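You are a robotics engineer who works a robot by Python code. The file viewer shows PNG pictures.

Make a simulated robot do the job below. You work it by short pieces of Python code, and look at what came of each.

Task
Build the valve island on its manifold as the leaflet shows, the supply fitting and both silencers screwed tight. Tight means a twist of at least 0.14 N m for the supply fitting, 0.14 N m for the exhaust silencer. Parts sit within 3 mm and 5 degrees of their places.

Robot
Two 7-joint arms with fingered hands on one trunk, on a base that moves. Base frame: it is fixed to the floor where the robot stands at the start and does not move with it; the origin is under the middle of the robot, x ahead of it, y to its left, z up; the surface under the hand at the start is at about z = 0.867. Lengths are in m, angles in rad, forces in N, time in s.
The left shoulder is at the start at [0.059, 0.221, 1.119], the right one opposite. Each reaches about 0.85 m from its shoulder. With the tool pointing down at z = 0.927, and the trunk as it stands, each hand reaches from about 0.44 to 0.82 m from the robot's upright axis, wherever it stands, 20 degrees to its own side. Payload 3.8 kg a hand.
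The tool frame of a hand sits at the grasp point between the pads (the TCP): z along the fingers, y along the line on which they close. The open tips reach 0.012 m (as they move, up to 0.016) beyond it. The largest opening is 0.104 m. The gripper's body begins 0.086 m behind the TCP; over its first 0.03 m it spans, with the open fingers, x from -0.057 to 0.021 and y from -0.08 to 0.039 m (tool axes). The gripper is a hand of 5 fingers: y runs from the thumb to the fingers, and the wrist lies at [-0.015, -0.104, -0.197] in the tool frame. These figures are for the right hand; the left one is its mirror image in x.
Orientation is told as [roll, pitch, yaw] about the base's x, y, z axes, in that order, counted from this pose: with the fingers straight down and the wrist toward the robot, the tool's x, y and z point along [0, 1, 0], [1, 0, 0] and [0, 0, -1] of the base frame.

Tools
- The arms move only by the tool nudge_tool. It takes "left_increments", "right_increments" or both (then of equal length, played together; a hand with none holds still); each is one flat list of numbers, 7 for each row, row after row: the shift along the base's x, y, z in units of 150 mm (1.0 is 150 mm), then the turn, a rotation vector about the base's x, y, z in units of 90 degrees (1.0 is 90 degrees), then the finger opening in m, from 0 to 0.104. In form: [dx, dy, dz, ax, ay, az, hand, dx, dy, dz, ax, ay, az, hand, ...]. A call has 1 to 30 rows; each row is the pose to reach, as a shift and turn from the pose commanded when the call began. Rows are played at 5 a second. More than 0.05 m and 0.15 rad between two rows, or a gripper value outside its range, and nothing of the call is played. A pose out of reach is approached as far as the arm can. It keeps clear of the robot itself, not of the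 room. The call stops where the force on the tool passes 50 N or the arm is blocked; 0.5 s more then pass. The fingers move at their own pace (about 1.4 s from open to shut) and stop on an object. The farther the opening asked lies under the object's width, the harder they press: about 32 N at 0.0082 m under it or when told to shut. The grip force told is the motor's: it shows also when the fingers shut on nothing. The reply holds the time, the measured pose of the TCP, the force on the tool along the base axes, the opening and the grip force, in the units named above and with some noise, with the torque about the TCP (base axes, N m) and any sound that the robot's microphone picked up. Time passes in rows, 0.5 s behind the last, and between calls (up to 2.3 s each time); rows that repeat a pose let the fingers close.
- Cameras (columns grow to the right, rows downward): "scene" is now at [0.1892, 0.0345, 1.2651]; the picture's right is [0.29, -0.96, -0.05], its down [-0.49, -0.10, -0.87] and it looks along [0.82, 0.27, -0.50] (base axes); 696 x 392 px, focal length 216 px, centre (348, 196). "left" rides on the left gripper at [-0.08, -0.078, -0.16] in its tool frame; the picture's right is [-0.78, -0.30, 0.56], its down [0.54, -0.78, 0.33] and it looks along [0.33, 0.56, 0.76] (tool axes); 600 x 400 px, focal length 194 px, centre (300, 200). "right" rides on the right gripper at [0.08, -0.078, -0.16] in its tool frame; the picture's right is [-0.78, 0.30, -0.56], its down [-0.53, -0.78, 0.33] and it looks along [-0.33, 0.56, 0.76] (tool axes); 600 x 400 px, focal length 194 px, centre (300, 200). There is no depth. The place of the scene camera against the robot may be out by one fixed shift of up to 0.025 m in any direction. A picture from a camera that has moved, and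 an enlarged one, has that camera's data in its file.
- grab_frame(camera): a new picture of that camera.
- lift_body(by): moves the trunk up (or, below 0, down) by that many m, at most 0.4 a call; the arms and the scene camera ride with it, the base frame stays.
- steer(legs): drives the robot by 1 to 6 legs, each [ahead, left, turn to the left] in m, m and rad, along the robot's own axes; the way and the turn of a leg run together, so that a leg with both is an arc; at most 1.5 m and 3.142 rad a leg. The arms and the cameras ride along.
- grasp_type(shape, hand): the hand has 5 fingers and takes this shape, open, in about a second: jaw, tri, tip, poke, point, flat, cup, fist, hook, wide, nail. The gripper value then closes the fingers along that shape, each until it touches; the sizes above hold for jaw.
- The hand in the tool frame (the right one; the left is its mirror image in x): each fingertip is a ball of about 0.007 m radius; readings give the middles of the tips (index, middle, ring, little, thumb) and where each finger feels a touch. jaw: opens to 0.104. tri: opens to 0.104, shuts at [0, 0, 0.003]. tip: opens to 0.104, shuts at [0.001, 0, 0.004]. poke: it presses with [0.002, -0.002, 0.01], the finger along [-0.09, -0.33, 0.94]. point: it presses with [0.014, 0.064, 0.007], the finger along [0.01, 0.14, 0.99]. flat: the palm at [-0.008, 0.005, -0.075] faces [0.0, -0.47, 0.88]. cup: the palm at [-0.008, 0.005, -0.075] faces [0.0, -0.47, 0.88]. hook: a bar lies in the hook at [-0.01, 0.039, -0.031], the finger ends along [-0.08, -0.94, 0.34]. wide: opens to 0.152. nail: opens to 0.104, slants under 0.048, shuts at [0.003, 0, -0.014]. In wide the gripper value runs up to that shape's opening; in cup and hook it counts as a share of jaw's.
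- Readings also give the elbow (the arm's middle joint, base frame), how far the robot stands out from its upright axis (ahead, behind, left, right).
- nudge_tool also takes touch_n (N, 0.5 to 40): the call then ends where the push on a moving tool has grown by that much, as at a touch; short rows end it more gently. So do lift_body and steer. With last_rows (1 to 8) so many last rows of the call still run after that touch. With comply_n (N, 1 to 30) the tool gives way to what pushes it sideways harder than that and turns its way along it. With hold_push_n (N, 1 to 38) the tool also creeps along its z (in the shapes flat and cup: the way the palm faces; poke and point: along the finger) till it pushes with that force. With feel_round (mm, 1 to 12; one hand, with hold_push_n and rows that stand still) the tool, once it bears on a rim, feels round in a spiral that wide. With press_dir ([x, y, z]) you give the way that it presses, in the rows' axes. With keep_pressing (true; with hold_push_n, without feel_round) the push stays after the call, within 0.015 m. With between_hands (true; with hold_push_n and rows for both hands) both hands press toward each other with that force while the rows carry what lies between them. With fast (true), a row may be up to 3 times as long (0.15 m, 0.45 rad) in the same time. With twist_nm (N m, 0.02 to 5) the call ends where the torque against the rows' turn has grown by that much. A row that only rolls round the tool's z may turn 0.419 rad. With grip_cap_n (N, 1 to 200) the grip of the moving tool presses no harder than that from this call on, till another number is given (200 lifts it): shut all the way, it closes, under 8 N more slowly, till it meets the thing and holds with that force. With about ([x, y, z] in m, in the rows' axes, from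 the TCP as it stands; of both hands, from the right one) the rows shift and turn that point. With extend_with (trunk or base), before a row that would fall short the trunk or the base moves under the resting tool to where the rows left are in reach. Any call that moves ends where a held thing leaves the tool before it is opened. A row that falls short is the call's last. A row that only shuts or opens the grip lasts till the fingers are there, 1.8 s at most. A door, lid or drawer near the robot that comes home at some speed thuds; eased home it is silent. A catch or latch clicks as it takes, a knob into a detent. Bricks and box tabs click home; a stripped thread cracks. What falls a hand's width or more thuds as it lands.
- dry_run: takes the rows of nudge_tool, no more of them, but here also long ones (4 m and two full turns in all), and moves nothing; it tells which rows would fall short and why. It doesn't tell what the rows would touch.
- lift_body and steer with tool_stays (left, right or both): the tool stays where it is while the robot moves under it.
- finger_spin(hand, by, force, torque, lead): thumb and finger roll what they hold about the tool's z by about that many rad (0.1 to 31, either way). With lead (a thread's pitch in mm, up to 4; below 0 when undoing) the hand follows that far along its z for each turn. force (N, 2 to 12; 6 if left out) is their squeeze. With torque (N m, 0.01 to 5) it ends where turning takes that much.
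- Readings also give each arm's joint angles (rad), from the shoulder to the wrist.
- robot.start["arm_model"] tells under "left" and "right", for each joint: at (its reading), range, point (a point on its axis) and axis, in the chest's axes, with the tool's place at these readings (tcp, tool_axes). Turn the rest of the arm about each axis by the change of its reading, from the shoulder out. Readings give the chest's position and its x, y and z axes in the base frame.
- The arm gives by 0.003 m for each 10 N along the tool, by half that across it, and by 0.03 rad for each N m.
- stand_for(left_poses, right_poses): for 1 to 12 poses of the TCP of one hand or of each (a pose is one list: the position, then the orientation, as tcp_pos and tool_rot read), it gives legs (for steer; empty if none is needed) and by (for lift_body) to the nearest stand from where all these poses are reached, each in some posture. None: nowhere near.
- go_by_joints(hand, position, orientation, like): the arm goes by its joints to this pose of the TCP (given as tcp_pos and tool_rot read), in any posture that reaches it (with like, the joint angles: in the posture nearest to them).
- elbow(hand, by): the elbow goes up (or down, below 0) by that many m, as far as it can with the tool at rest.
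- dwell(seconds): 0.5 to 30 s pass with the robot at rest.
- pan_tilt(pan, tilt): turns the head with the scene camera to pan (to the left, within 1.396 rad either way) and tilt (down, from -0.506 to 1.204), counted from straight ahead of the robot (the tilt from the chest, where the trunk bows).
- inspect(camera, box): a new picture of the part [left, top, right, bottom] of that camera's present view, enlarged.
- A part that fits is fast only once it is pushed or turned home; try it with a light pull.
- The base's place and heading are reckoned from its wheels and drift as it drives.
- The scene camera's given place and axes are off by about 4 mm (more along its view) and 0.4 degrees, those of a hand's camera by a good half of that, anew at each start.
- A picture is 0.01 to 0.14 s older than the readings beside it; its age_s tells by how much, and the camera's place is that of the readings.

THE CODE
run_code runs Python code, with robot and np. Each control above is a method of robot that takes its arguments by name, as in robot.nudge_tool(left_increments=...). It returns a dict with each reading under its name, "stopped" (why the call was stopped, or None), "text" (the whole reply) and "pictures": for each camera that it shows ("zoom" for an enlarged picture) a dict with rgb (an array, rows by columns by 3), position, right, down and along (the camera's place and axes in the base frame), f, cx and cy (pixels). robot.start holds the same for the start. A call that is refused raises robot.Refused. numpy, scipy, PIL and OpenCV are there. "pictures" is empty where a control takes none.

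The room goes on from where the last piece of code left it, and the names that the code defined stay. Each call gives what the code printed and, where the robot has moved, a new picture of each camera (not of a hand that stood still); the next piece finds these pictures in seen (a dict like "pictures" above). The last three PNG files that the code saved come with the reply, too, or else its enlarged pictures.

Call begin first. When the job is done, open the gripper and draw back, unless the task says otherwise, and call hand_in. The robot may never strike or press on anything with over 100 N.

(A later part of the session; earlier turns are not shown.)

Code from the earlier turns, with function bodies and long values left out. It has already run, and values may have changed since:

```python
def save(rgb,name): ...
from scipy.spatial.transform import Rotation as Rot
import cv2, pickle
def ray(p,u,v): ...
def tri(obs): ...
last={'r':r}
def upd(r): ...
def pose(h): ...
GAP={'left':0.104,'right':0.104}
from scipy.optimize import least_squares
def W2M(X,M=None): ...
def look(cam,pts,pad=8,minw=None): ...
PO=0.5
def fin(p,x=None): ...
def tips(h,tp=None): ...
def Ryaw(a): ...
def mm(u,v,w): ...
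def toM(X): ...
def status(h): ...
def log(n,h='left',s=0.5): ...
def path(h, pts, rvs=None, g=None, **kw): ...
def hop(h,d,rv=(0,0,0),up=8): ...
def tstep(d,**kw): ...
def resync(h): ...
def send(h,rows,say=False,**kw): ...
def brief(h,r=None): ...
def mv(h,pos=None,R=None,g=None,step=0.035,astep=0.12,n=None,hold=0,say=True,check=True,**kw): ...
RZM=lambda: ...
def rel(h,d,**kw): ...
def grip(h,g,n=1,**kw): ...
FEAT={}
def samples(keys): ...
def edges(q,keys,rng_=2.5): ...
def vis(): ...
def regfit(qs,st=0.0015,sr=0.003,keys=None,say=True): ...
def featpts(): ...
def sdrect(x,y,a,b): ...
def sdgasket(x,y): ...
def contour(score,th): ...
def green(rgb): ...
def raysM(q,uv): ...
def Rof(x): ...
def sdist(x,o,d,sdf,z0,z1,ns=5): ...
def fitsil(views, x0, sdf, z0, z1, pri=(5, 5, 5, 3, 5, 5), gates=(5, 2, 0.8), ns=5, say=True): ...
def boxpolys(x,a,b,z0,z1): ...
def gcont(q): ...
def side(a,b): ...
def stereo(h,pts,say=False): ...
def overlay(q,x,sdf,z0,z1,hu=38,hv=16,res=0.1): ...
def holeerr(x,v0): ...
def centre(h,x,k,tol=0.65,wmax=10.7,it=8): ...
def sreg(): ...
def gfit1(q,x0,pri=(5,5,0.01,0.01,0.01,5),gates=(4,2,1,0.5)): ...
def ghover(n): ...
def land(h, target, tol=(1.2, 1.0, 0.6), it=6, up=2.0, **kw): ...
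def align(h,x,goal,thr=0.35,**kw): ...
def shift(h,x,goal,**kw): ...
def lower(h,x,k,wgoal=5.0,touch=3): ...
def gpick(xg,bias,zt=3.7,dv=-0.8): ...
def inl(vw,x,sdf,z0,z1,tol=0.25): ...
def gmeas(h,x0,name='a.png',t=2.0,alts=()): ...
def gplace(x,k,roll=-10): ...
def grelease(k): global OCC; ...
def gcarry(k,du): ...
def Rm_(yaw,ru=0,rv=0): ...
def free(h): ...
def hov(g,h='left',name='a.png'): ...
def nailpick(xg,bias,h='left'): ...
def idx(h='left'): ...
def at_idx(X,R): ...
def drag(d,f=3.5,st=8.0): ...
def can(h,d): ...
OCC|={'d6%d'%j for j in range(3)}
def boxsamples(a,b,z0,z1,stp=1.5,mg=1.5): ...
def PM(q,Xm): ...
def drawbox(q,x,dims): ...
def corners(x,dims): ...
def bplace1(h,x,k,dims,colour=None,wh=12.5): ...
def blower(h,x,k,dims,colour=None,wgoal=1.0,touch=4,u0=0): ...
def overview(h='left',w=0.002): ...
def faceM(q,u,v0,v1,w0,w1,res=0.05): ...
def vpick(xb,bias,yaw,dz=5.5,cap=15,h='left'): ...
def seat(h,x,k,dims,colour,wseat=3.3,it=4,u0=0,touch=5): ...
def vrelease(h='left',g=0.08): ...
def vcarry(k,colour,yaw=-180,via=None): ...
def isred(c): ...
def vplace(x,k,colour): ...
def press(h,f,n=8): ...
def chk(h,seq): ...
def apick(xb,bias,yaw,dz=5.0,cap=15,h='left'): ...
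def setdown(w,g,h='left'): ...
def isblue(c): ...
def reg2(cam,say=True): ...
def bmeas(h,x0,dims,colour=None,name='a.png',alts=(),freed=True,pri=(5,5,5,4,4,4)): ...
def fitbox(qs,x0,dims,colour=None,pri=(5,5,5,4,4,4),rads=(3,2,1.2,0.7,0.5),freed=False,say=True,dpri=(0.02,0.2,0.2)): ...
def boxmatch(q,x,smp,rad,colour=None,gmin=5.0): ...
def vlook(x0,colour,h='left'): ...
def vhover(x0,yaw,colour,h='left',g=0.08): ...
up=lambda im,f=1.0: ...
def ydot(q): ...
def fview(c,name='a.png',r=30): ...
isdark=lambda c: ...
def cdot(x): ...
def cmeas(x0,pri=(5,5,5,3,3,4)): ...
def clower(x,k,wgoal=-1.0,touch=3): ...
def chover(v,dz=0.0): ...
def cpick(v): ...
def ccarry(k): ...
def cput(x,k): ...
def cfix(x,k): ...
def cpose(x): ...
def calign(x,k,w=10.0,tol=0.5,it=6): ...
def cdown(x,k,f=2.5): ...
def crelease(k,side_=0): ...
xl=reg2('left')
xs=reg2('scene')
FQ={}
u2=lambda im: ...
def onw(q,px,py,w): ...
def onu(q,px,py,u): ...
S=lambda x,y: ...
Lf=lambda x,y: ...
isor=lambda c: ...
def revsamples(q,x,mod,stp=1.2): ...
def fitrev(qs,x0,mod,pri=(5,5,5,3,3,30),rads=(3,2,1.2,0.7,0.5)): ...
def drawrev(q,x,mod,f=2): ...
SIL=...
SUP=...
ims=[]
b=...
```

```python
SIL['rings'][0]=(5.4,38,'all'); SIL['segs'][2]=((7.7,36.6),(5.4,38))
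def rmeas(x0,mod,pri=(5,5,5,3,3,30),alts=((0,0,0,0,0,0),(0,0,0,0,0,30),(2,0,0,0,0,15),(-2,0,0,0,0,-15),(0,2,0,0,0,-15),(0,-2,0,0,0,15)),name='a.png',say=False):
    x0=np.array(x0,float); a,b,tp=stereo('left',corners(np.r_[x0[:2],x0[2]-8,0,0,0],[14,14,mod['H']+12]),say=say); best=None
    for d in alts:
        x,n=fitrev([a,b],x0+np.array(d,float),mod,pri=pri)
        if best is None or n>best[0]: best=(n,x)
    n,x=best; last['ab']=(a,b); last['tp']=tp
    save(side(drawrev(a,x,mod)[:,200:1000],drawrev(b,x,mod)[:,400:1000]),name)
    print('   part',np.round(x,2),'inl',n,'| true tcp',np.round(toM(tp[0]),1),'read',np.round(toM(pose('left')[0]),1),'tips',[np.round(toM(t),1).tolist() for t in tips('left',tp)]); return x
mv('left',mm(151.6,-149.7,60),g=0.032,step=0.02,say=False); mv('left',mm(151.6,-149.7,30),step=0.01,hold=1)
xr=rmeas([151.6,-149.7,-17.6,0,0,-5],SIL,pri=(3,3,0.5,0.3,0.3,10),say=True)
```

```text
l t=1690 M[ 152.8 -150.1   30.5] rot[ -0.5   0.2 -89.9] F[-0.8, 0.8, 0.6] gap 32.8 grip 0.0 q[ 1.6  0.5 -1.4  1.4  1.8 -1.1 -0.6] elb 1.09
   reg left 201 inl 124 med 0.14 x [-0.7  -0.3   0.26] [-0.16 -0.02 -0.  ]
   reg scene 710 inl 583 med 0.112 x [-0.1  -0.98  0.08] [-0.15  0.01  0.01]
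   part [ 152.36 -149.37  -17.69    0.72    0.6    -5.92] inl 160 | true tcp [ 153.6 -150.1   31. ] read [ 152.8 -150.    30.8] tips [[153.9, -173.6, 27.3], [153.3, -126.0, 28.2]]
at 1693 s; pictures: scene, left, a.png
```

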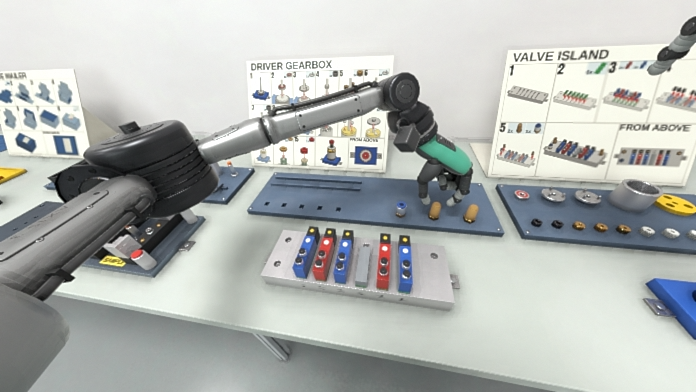

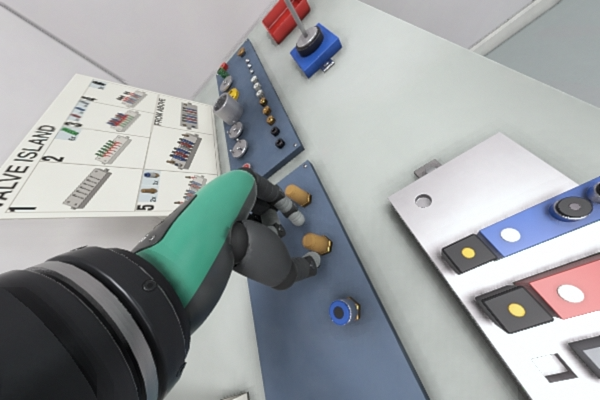

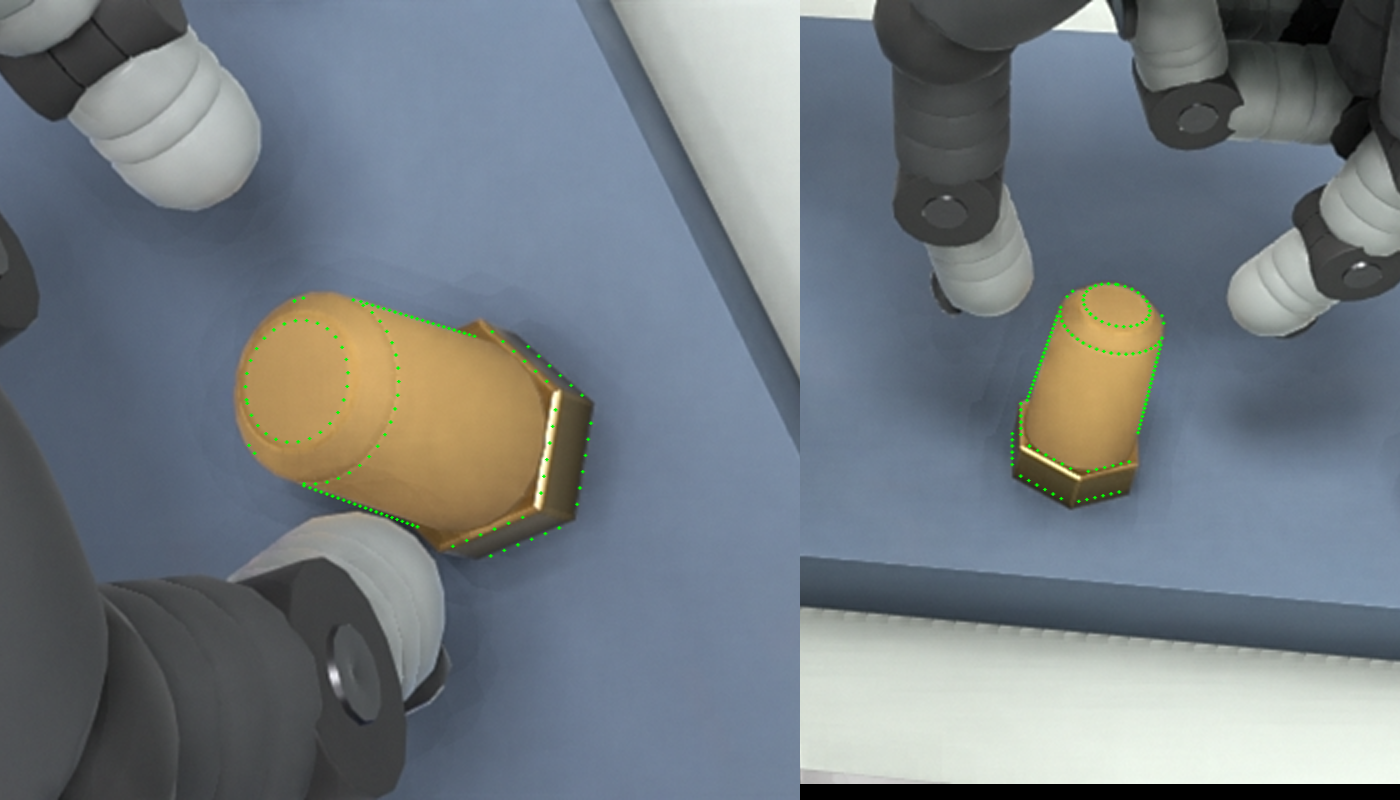

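```python
def rdown(xr,mod,z,tol=(0.6,1.2,1.2)):
    c=xr[:3]+Rof(xr)@[0,0,z]; t=tips('left',last['tp']); mid=(t[0]+t[1])/2
    # the middle of the true tool frame, 3.4 mm below the TCP, goes to the part's axis
    tp=last['tp']; cur=tp[0]+tp[1]@np.array([-0.0003,0,0.0034]); tgt=pose('left')[0]+mm(*c)-cur
    mv('left',tgt,step=0.004,touch_n=3,say=False); land('left',tgt,tol=tol,touch_n=3)
rdown(xr,SIL,26)
xr=rmeas(xr,SIL,pri=(3,3,0.5,0.3,0.3,10),alts=[(0,)*6])
```

```text
land 0 [ 0.6 -1.1  0.8]
   part [ 150.48 -148.9   -16.65    1.08    1.37   -4.4 ] inl 129 | true tcp [ 151.6 -151.    12.3] read [ 152.6 -150.9   12.5] tips [[151.8, -174.6, 8.4], [151.5, -126.9, 9.6]]
at 1700 s; pictures: scene, left, a.png
```

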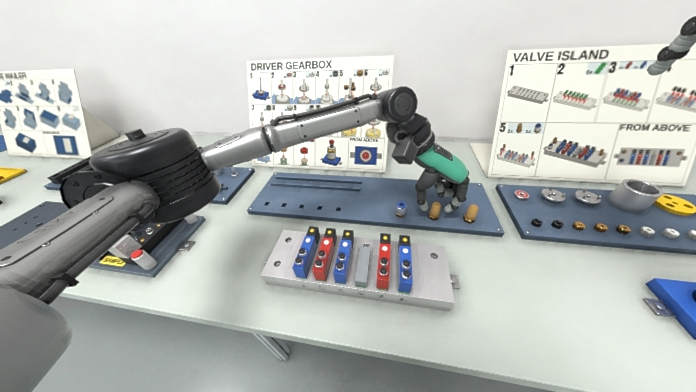

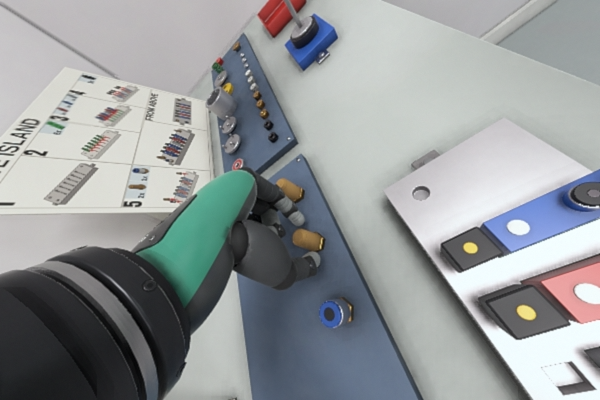

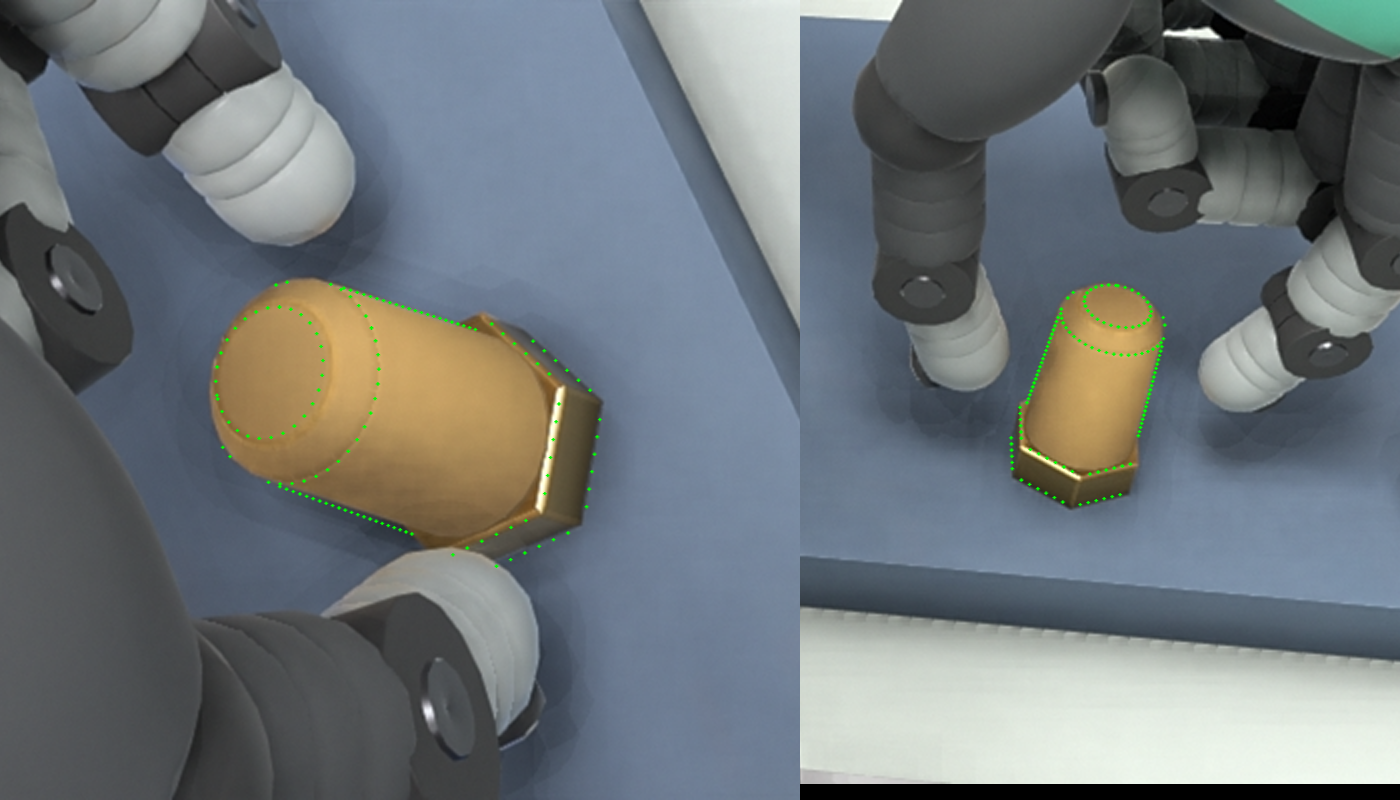

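```python
grip('left',0.0,n=6,grip_cap_n=8)
rel('left',(0,0,15),step=0.003,touch_n=8); assert not free('left')
rel('left',(0,0,20),step=0.006,hold=2)
xr=rmeas(np.r_[toM(pose('left')[0])-[0.5,-0.5,30],0,0,-5],SIL,say=True)
```

```text
l t=1706 M[ 152.5 -150.7   12.3] rot[ -0.4   0.2 -89.9] F[0.2, -0.38, 0.31] gap 13.0 grip 7.8 q[ 1.6  0.5 -1.4  1.4  1.8 -1.1 -0.6] elb 1.08 | left_touch: [[0.0003, 0.007, 0.0041], -, -, -, [0.0009, -0.0099, 0.0033]]
l t=1707 M[ 151.5 -149.5   26.5] rot[ -0.5   0.3 -89.8] F[-1.2, 0.2, -0.5] gap 12.9 grip 7.2 q[ 1.6  0.5 -1.4  1.4  1.8 -1.1 -0.6] elb 1.09 | left_touch: [[0.0003, 0.0072, 0.004], -, -, -, [0.0012, -0.0106, 0.003]]
l t=1709 M[ 151.8 -149.3   46.7] rot[ -0.5   0.3 -89.8] F[-0.07, 0.05, -0.05] gap 10.1 grip 3.5 q[ 1.7  0.5 -1.4  1.4  1.8 -1.1 -0.5] elb 1.10 | left_touch: [[0.0011, 0.0086, 0.0051], -, -, -, [0.0002, -0.0091, 0.0027]]
   reg left 202 inl 144 med 0.148 x [ 0.04 -1.63  1.  ] [-0.38  0.02  0.04]
   reg scene 697 inl 581 med 0.11 x [-0.07 -1.09  0.15] [-0.16  0.02  0.03]
   part [ 151.78 -147.93   15.65    0.57    1.72   -6.47] inl 132 | true tcp [ 151.8 -150.    46.1] read [ 151.8 -149.3   46.6] tips [[151.6, -162.0, 40.8], [150.9, -133.4, 44.9]]
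at 1713 s; pictures: scene, left, a.png
```

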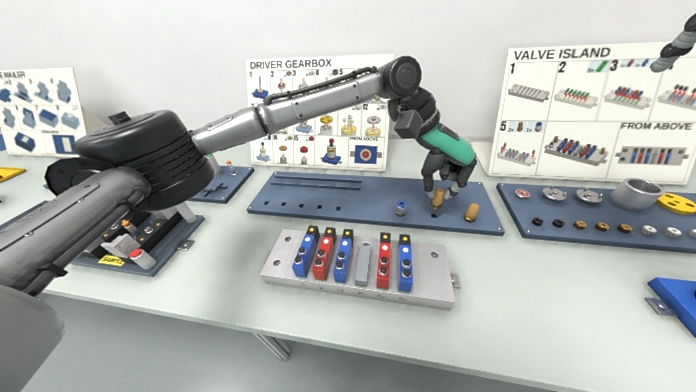

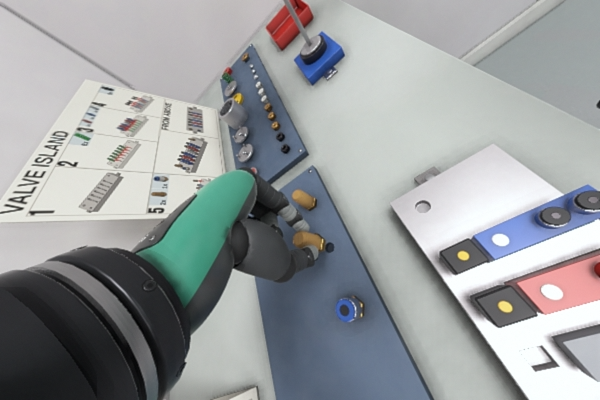

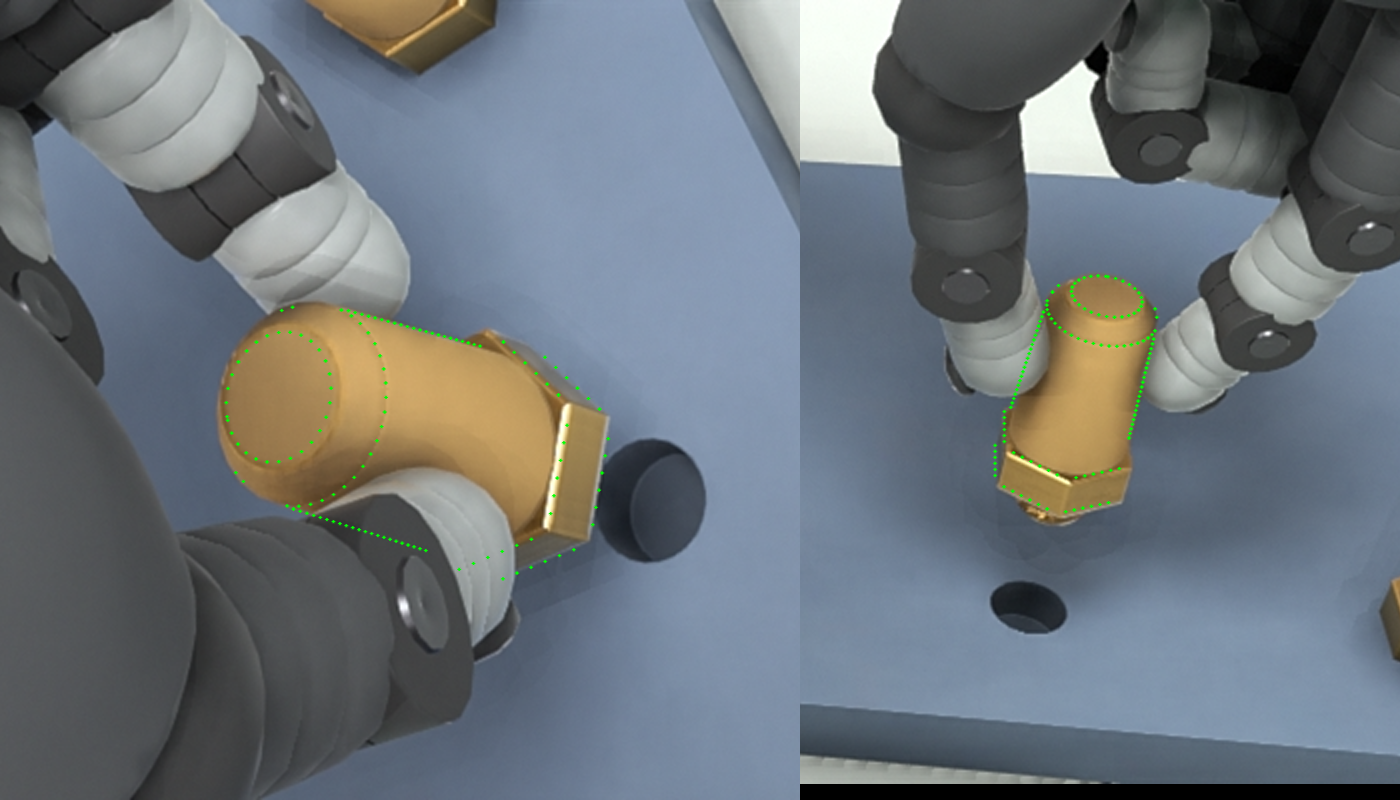

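```python
brief('left'); print([f for f in FEAT if f[0] in('pL','pS','pR')] if isinstance(FEAT,list) else {k:FEAT[k] for k in ('pL','pS','pR')})
PORT={'pL':(40.8,135),'pS':(-11,135),'pR':(40.8,-135)}
off=toM(pose('left')[0])-xr[:3]
mv('left',mm(*(np.array([40.8,-135,15])+off)),step=0.008,hold=2)
OCC.add('pR')
xr=rmeas([40.8,-135,15,0,0,-5],SIL,say=True)
```

```text
l t=1710 M[ 151.8 -149.3   46.6] rot[ -0.5   0.3 -89.8] F[-0.26, 0.25, 0.08] gap 12.7 grip 4.2 q[ 1.7  0.5 -1.4  1.4  1.8 -1.1 -0.5] elb 1.10 | left_touch: [[0.0008, 0.0074, 0.0054], -, -, -, [0.0013, -0.0103, 0.0032]]
{'pL': ('circ', 40.8, 135, 6.25), 'pS': ('circ', -11, 135, 6.25), 'pR': ('circ', 40.8, -135, 6.25)}
l t=1718 M[  41.4 -136.4   46.7] rot[ -0.3   0.2 -90. ] F[-0.38, -0.27, 0.19] gap 12.9 grip 4.0 q[ 1.7  0.7 -1.4  1.9  1.7 -1.1 -0.2] elb 1.10 | left_touch: [[0.0012, 0.0069, 0.004], -, -, -, [0.0011, -0.0095, 0.0035]]
   reg left 345 inl 278 med 0.083 x [-0.4  -0.32 -0.04] [-0.06  0.18 -0.18]
   reg scene 691 inl 569 med 0.116 x [-0.   -1.18  0.13] [-0.17  0.    0.03]
   part [  41.76 -133.94   17.3     0.8     1.56   -4.67] inl 140 | true tcp [  41.1 -136.4   46.6] read [  41.4 -136.4   46.6] tips [[40.2, -148.1, 42.5], [41.2, -119.9, 43.9]]
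at 1722 s; pictures: scene, left, a.png
```

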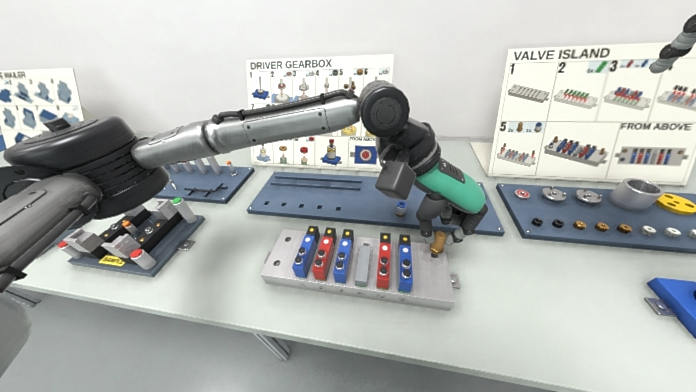

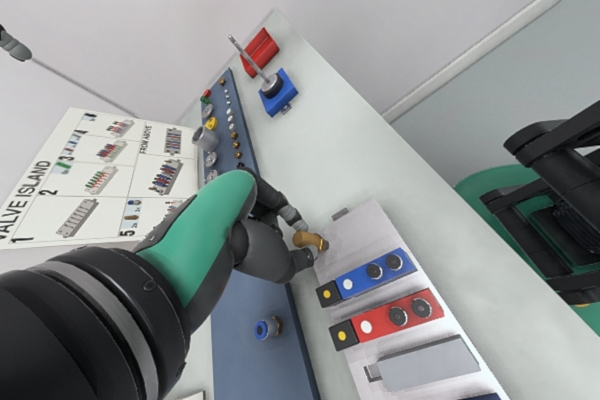

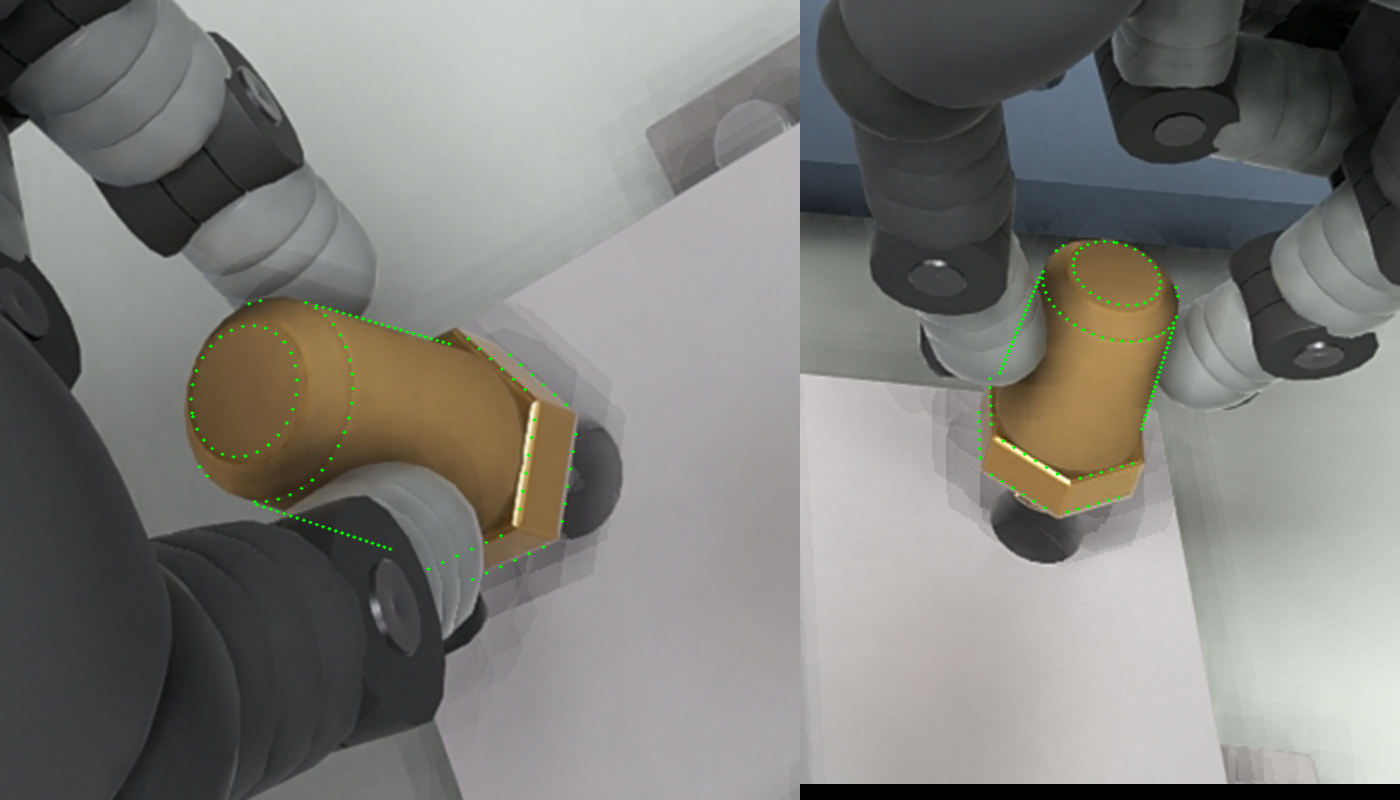

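```python
def rtip(x,L=8): return x[:3]+Rof(x)@[0,0,-L]
A1=[(0,)*6,(0,0,0,0,0,20),(0,0,0,0,0,-20)]
def ralign(x,mod,pn,w=11.5,tol=0.45,it=7):
    pu,pv=PORT[pn]
    for i in range(it):
        t=rtip(x)
        if abs(t[0]-pu)<tol and abs(t[1]-pv)<tol and x[2]<w+3: break
        dm=np.array([pu-t[0],pv-t[1],w-x[2]]); d=RZM()@dm/1000; p0=toM(pose('left')[0])
        send('left',[list((d+[0,0,0.002])/0.15)+[0,0,0,GAP['left']]]+[list(d/0.15)+[0,0,0,GAP['left']]]*2)
        x0=x.copy(); x0[:3]+=toM(pose('left')[0])-p0; x=rmeas(x0,mod,alts=A1)
    print('   aligned',i,np.round(rtip(x),2)); return x
def rpush(x,mod,f=2.5,n=8):
    p0=toM(pose('left')[0]); press('left',f,n=n); x0=x.copy(); x0[:3]+=toM(pose('left')[0])-p0
    return rmeas(x0,mod,alts=A1)
xr=ralign(xr,SIL,'pR'); xr=rpush(xr,SIL,2.5)
```

```text
part [  40.16 -134.81   11.47    0.32    1.4    -5.28] inl 120 | true tcp [  39.8 -138.    40. ] read [  40.4 -138.5   41.7] tips [[39.0, -149.7, 35.9], [39.9, -121.5, 37.4]]
   part [  41.04 -135.31   11.03    0.95    1.77   -4.68] inl 125 | true tcp [  42.4 -139.    39.4] read [  42.5 -138.4   40.9] tips [[41.5, -150.8, 35.3], [42.5, -122.6, 36.8]]
   aligned 2 [  40.8  -135.15    3.03]
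l t=1738 M[  39.7 -138.    36.1] rot[ -0.4   0.4 -89.8] F[-0.78, 0.79, 0.96] gap 12.1 grip 7.6 q[ 1.6  0.7 -1.4  1.9  1.7 -1.  -0.2] elb 1.10 | left_touch: [[0.0009, 0.0067, 0.0039], -, -, -, [0.0019, -0.0102, 0.0029]]
   part [  40.6  -134.72    6.41    0.38    1.38   -4.14] inl 132 | true tcp [  39.2 -137.7   35.2] read [  39.7 -138.1   36. ] tips [[38.7, -148.9, 30.8], [39.3, -121.3, 32.6]]
at 1742 s; pictures: scene, left, a.png
```

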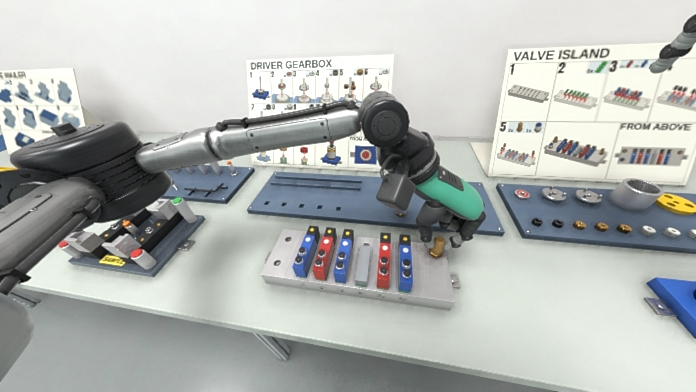

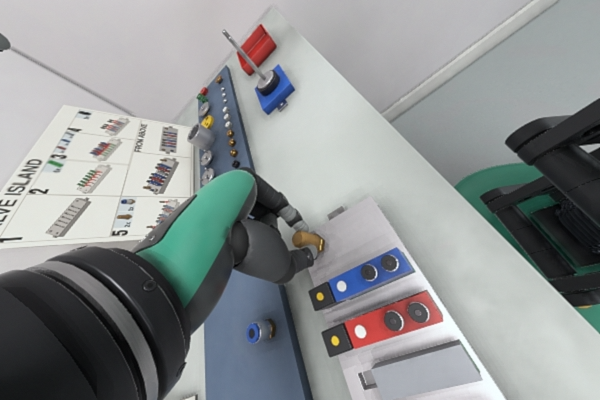

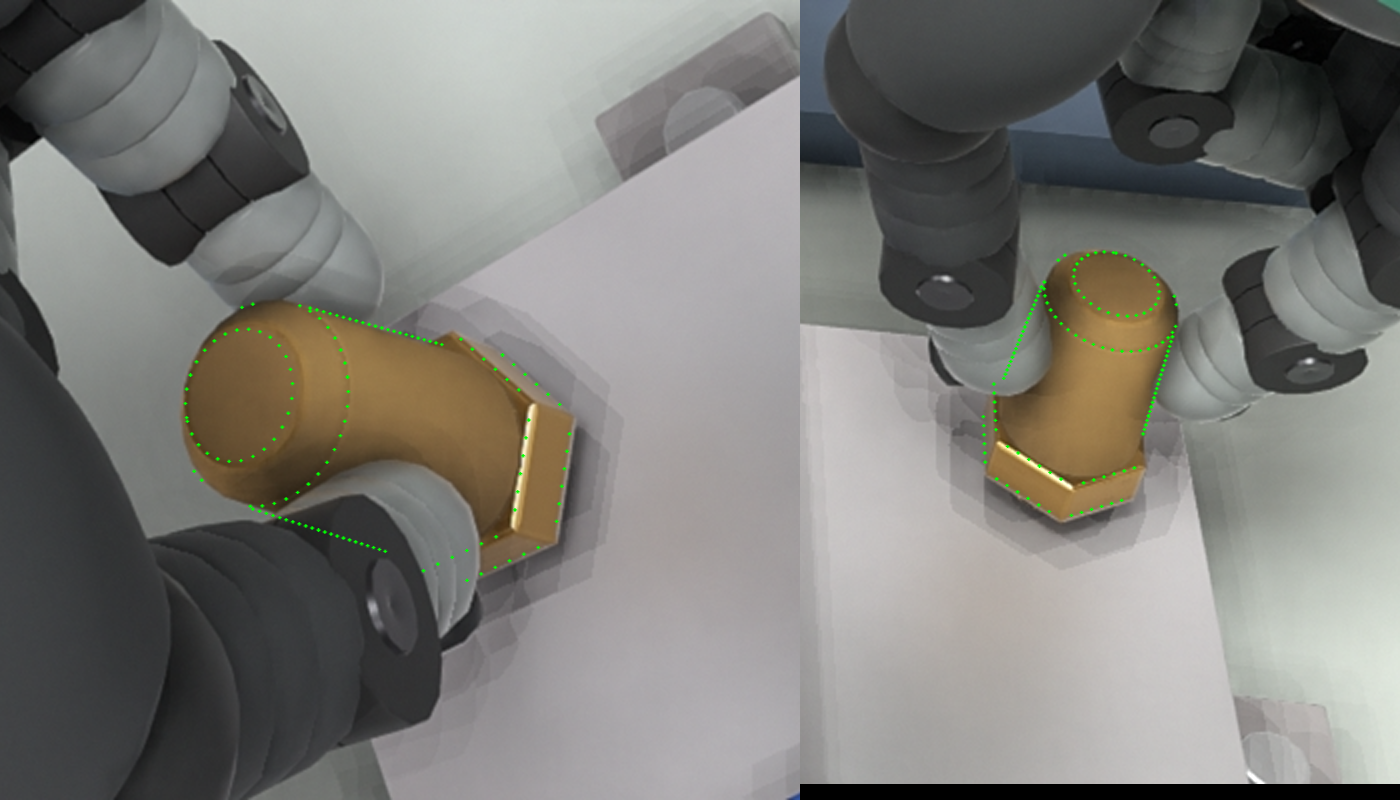

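```python
xr=rpush(xr,SIL,3.5,n=10); print(last['r']['text'][:900])
```

```text
l t=1746 M[  40.  -138.    36.1] rot[ -0.5   0.3 -89.8] F[-2.29, 0.58, 2.95] gap 11.5 grip 8.6 q[ 1.6  0.7 -1.4  1.9  1.7 -1.  -0.2] elb 1.10 | left_touch: [[0.0009, 0.0071, 0.0037], -, -, -, [0.0008, -0.0112, 0.0024]]
   part [  40.65 -134.64    5.36    1.15    2.21   -4.13] inl 116 | true tcp [  39.5 -137.5   35.3] read [  40.  -138.    36.1] tips [[39.0, -148.6, 30.9], [39.6, -121.1, 32.7]]
time_s: 1746.5
left_tcp_pos: [0.5137, 0.0434, 0.9278]
left_tool_rot: [-0.008, 0.005, -1.441]
left_wrist_force: [-2.9, 1.0, 3.3]
left_mean force: [-2.94, 0.58, 3.17]
left_wrist_torque: [-0.01, 0.03, 0.03]
left_finger_gap: 0.0115
left_gripper_force: 7.9
left_shape: tip
left_fingertips: [[-0.0005, 0.0112, 0.0043], [0.0083, -0.0021, -0.0581], [0.0247, -0.0039, -0.065], [0.037, -0.0071, -0.0712], [0.0002, -0.0164, 0.0028]]
left_touch: [[0.0008, 0.007, 0.0042], -, -, -, [0.0006, -0.011, 0.0028]]
left_joint angles: [1.649, 0.67, -1.436, 1.932, 1.663, -1.04, -0.22]
left_elbow: [0.3873, 0.4468, 1.0974]
right_tcp_pos: [0.5829, -0.1505, 1.1548]
right_tool_rot: [0.004, -0.005, 0.176]
right_wrist_force: [-0.5, 0.9, -0.9]
right_mean force: [0.03, -0.15, -0.01]
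right_wrist_torque: [0.0, -0.03, 0.01]
right_finger_gap: 0.0975
right_gripper_force: 0.1
right_shape: nail
right_fingertips: [[0.0009, 0.0581,
at 1750 s; pictures: scene, a.png
```

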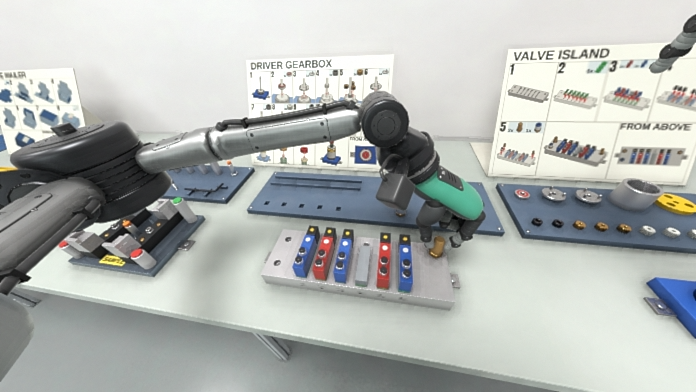

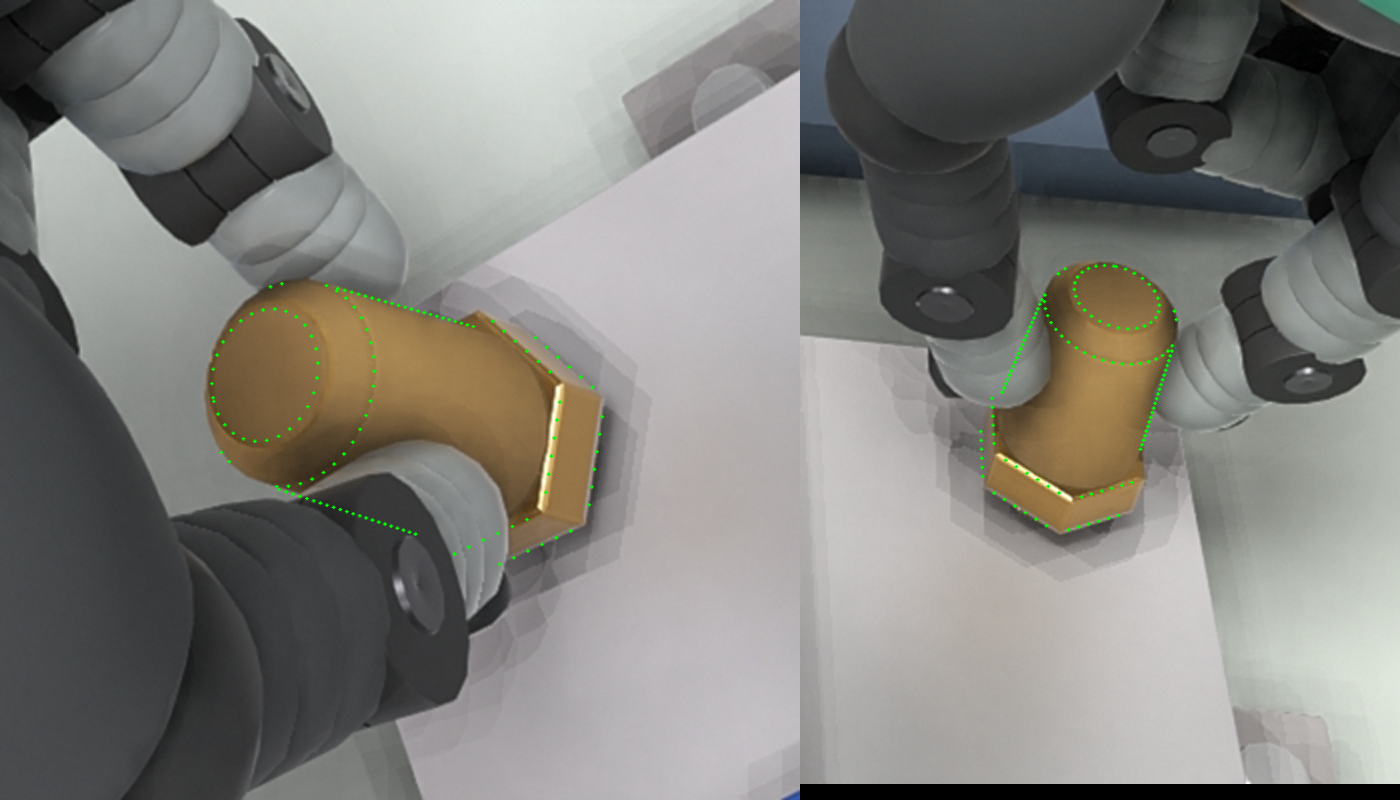

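```python
def wturn(deg,ax_uv,step=6,**kw):
    # turn the hand about the vertical axis through ax_uv (true M coordinates); deg<0 is clockwise from above
    tp=last['tp']; c=mm(ax_uv[0],ax_uv[1],toM(tp[0])[2]); arm=tp[0]-c; n=int(np.ceil(abs(deg)/step)); rows=[]
    for i in range(1,n+1):
        a=np.deg2rad(deg)*i/n; d=Rot.from_rotvec([0,0,a]).as_matrix()@arm-arm
        rows.append(list(d/0.15)+[0,0,a/(np.pi/2),GAP['left']])
    rows+=[rows[-1]]*2
    r=send('left',rows,say=True,**kw); print('   torque',r['left_wrist_torque']); return r
r=wturn(-60,PORT['pR'],hold_push_n=2.5,twist_nm=0.12)
x0=xr.copy(); x0[5]-=60; xr=rmeas(x0,SIL,alts=A1)
```

```text
l t=1754 M[  39.8 -134.9   35.6] rot[  -0.1    0.  -150.1] F[-1.13, 2.54, 1.81] gap 11.6 grip 8.4 q[ 1.6  0.4 -1.3  1.5  2.  -1.6 -1.4] elb 1.08 | left_touch: [[0.0003, 0.0069, 0.0041], -, -, -, [0.0015, -0.0094, 0.0032]]
   torque [0.04, 0.04, 0.02]
   part [  41.13 -135.01    5.59    0.5     0.8   -56.71] inl 123 | true tcp [  40.  -136.7   35.5] read [  39.9 -135.    35.5] tips [[30.0, -141.9, 31.2], [52.6, -127.8, 32.1]]
at 1758 s; pictures: scene, left, a.png
```

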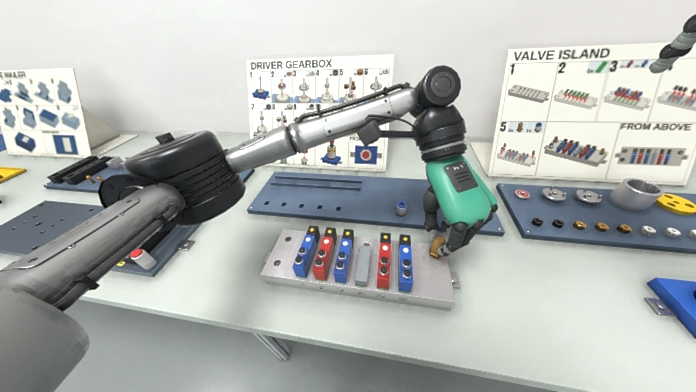

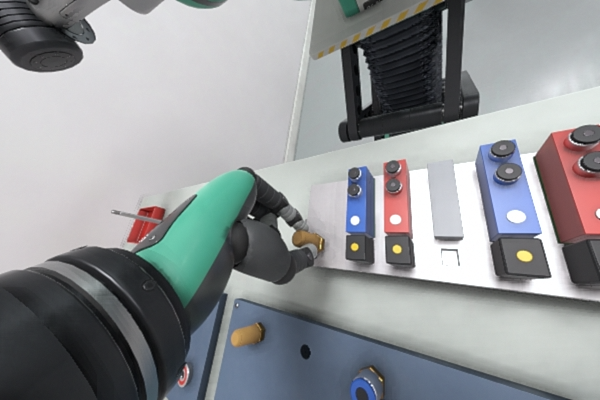

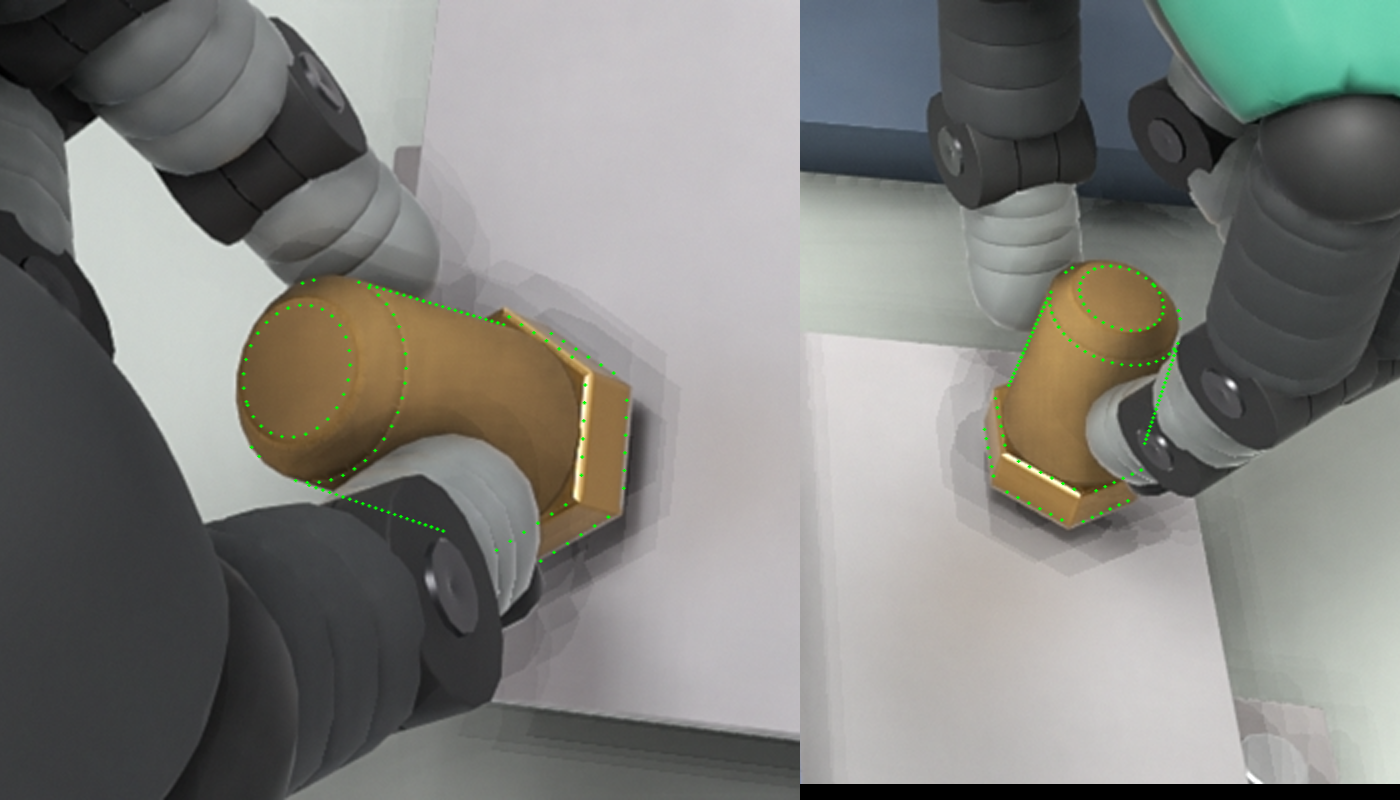

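```python
grip('left',0.028,n=2); assert free('left')
mv('left',pose('left')[0],R=Ryaw(-90),astep=0.1,hold=1)
xr=rmeas(xr,SIL,alts=A1)
rdown(np.r_[PORT['pR'],xr[2],0,0,0],SIL,25,tol=(0.6,0.8,1.2))
xr=rmeas(xr,SIL,alts=A1)
```

```text
l t=1761 M[  40.7 -135.7   34.7] rot[  -0.2    0.2 -150. ] F[-0.42, 0.77, 0.63] gap 28.6 grip 0.0 q[ 1.6  0.4 -1.3  1.5  2.  -1.6 -1.4] elb 1.08
l t=1764 M[  40.2 -136.2   34.9] rot[ -0.6   0.1 -90. ] F[-0.3, 0.2, -0.3] gap 28.5 grip 0.0 q[ 1.6  0.7 -1.4  1.9  1.6 -1.1 -0.2] elb 1.09
   part [  40.2  -134.72    5.99   -1.18    1.69  -62.19] inl 139 | true tcp [  40.9 -136.2   33.4] read [  40.4 -136.1   34.7] tips [[40.6, -156.3, 29.4], [41.0, -113.9, 31.0]]
   land 2 [-0.5  0.8 -0.7]
   part [  40.38 -134.46    6.17   -0.8     1.76  -61.96] inl 164 | true tcp [  40.1 -135.2   35.1] read [  40.1 -134.2   35.1] tips [[39.8, -155.3, 31.0], [40.2, -112.9, 32.6]]
at 1775 s; pictures: scene, left, a.png
```

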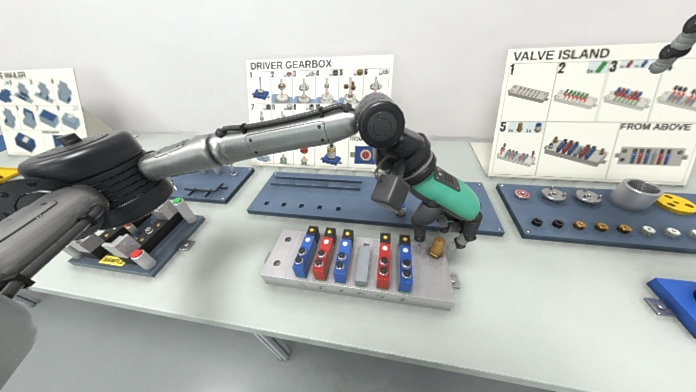

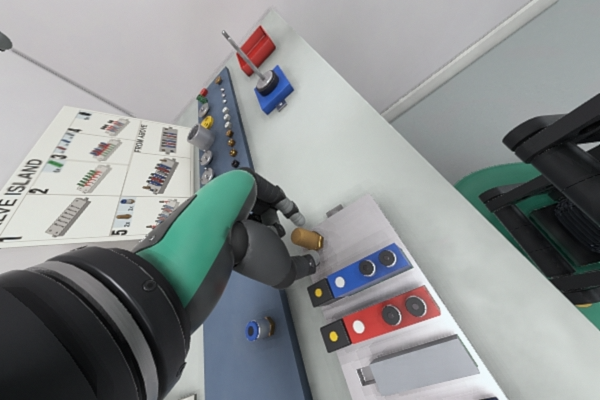

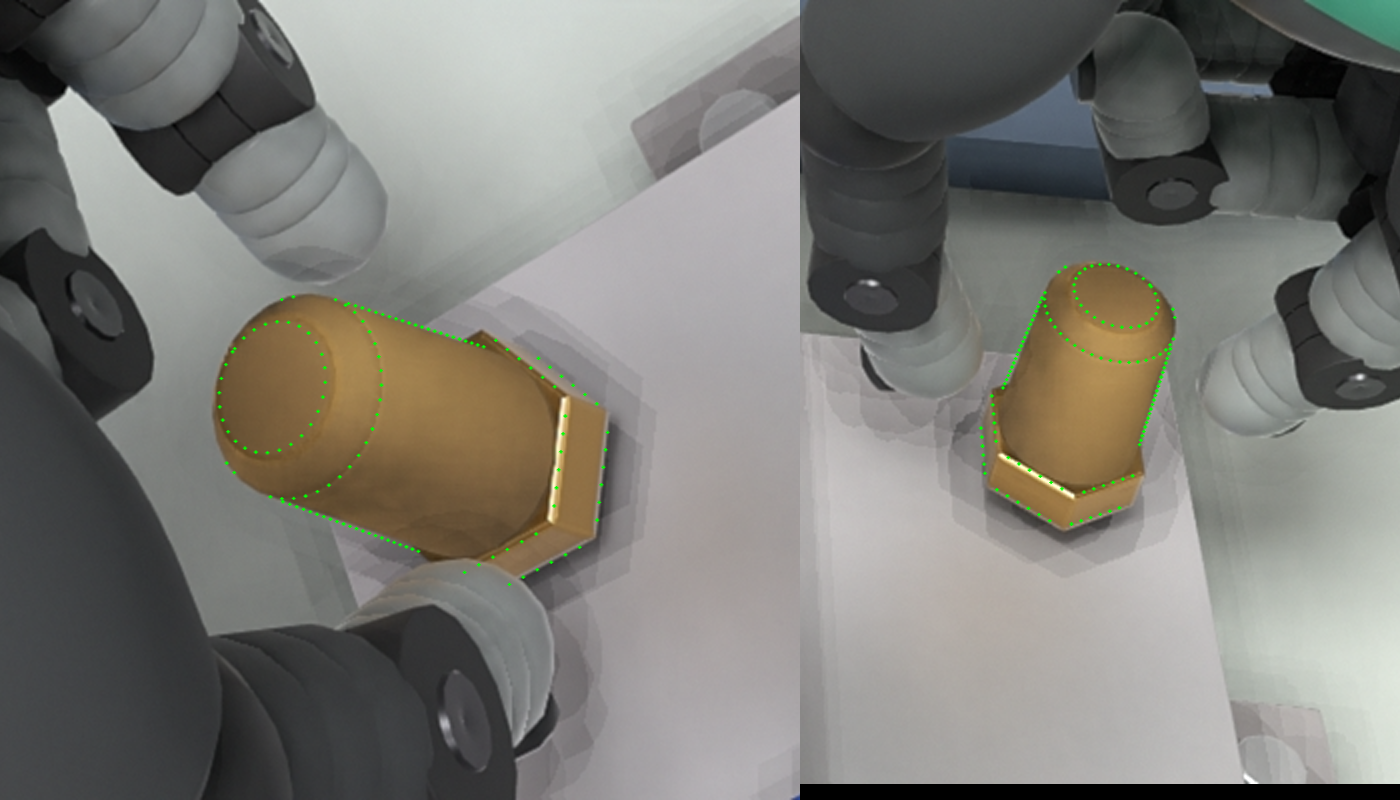

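```python
def spin(by,**kw):
    r=upd(robot.finger_spin(hand='left',by=by,**kw)); resync('left'); GAP['left']=float(r['left_finger_gap'])
    brief('left'); print([l for l in r['text'].split('\n') if not any(l.startswith(p) for p in ('left_','right_','chest','head','stands','robot x','trunk','time_s','left joints','right joints'))]); return r
r=spin(6.28,lead=1.5,force=6,torque=0.06)
xr=rmeas(xr-[0,0,1.5,0,0,0],SIL)
```

```text
l t=1805 M[  40.5 -134.5   34.7] rot[ -0.5   0.2 -90.1] F[-0.07, -1.84, 0.19] gap 17.8 grip 0.1 q[ 1.6  0.7 -1.4  1.9  1.6 -1.1 -0.2] elb 1.09 | fingers rolled: 6.248 | strokes: 13
['fingers rolled: 6.248', 'strokes: 13']
   part [  40.32 -134.41    3.76   -0.66    1.63  -60.8 ] inl 160 | true tcp [  40.3 -135.4   34.7] read [  40.4 -134.5   34.7] tips [[40.6, -153.6, 31.1], [40.0, -116.2, 31.6]]
at 1809 s; pictures: scene, left, a.png
```

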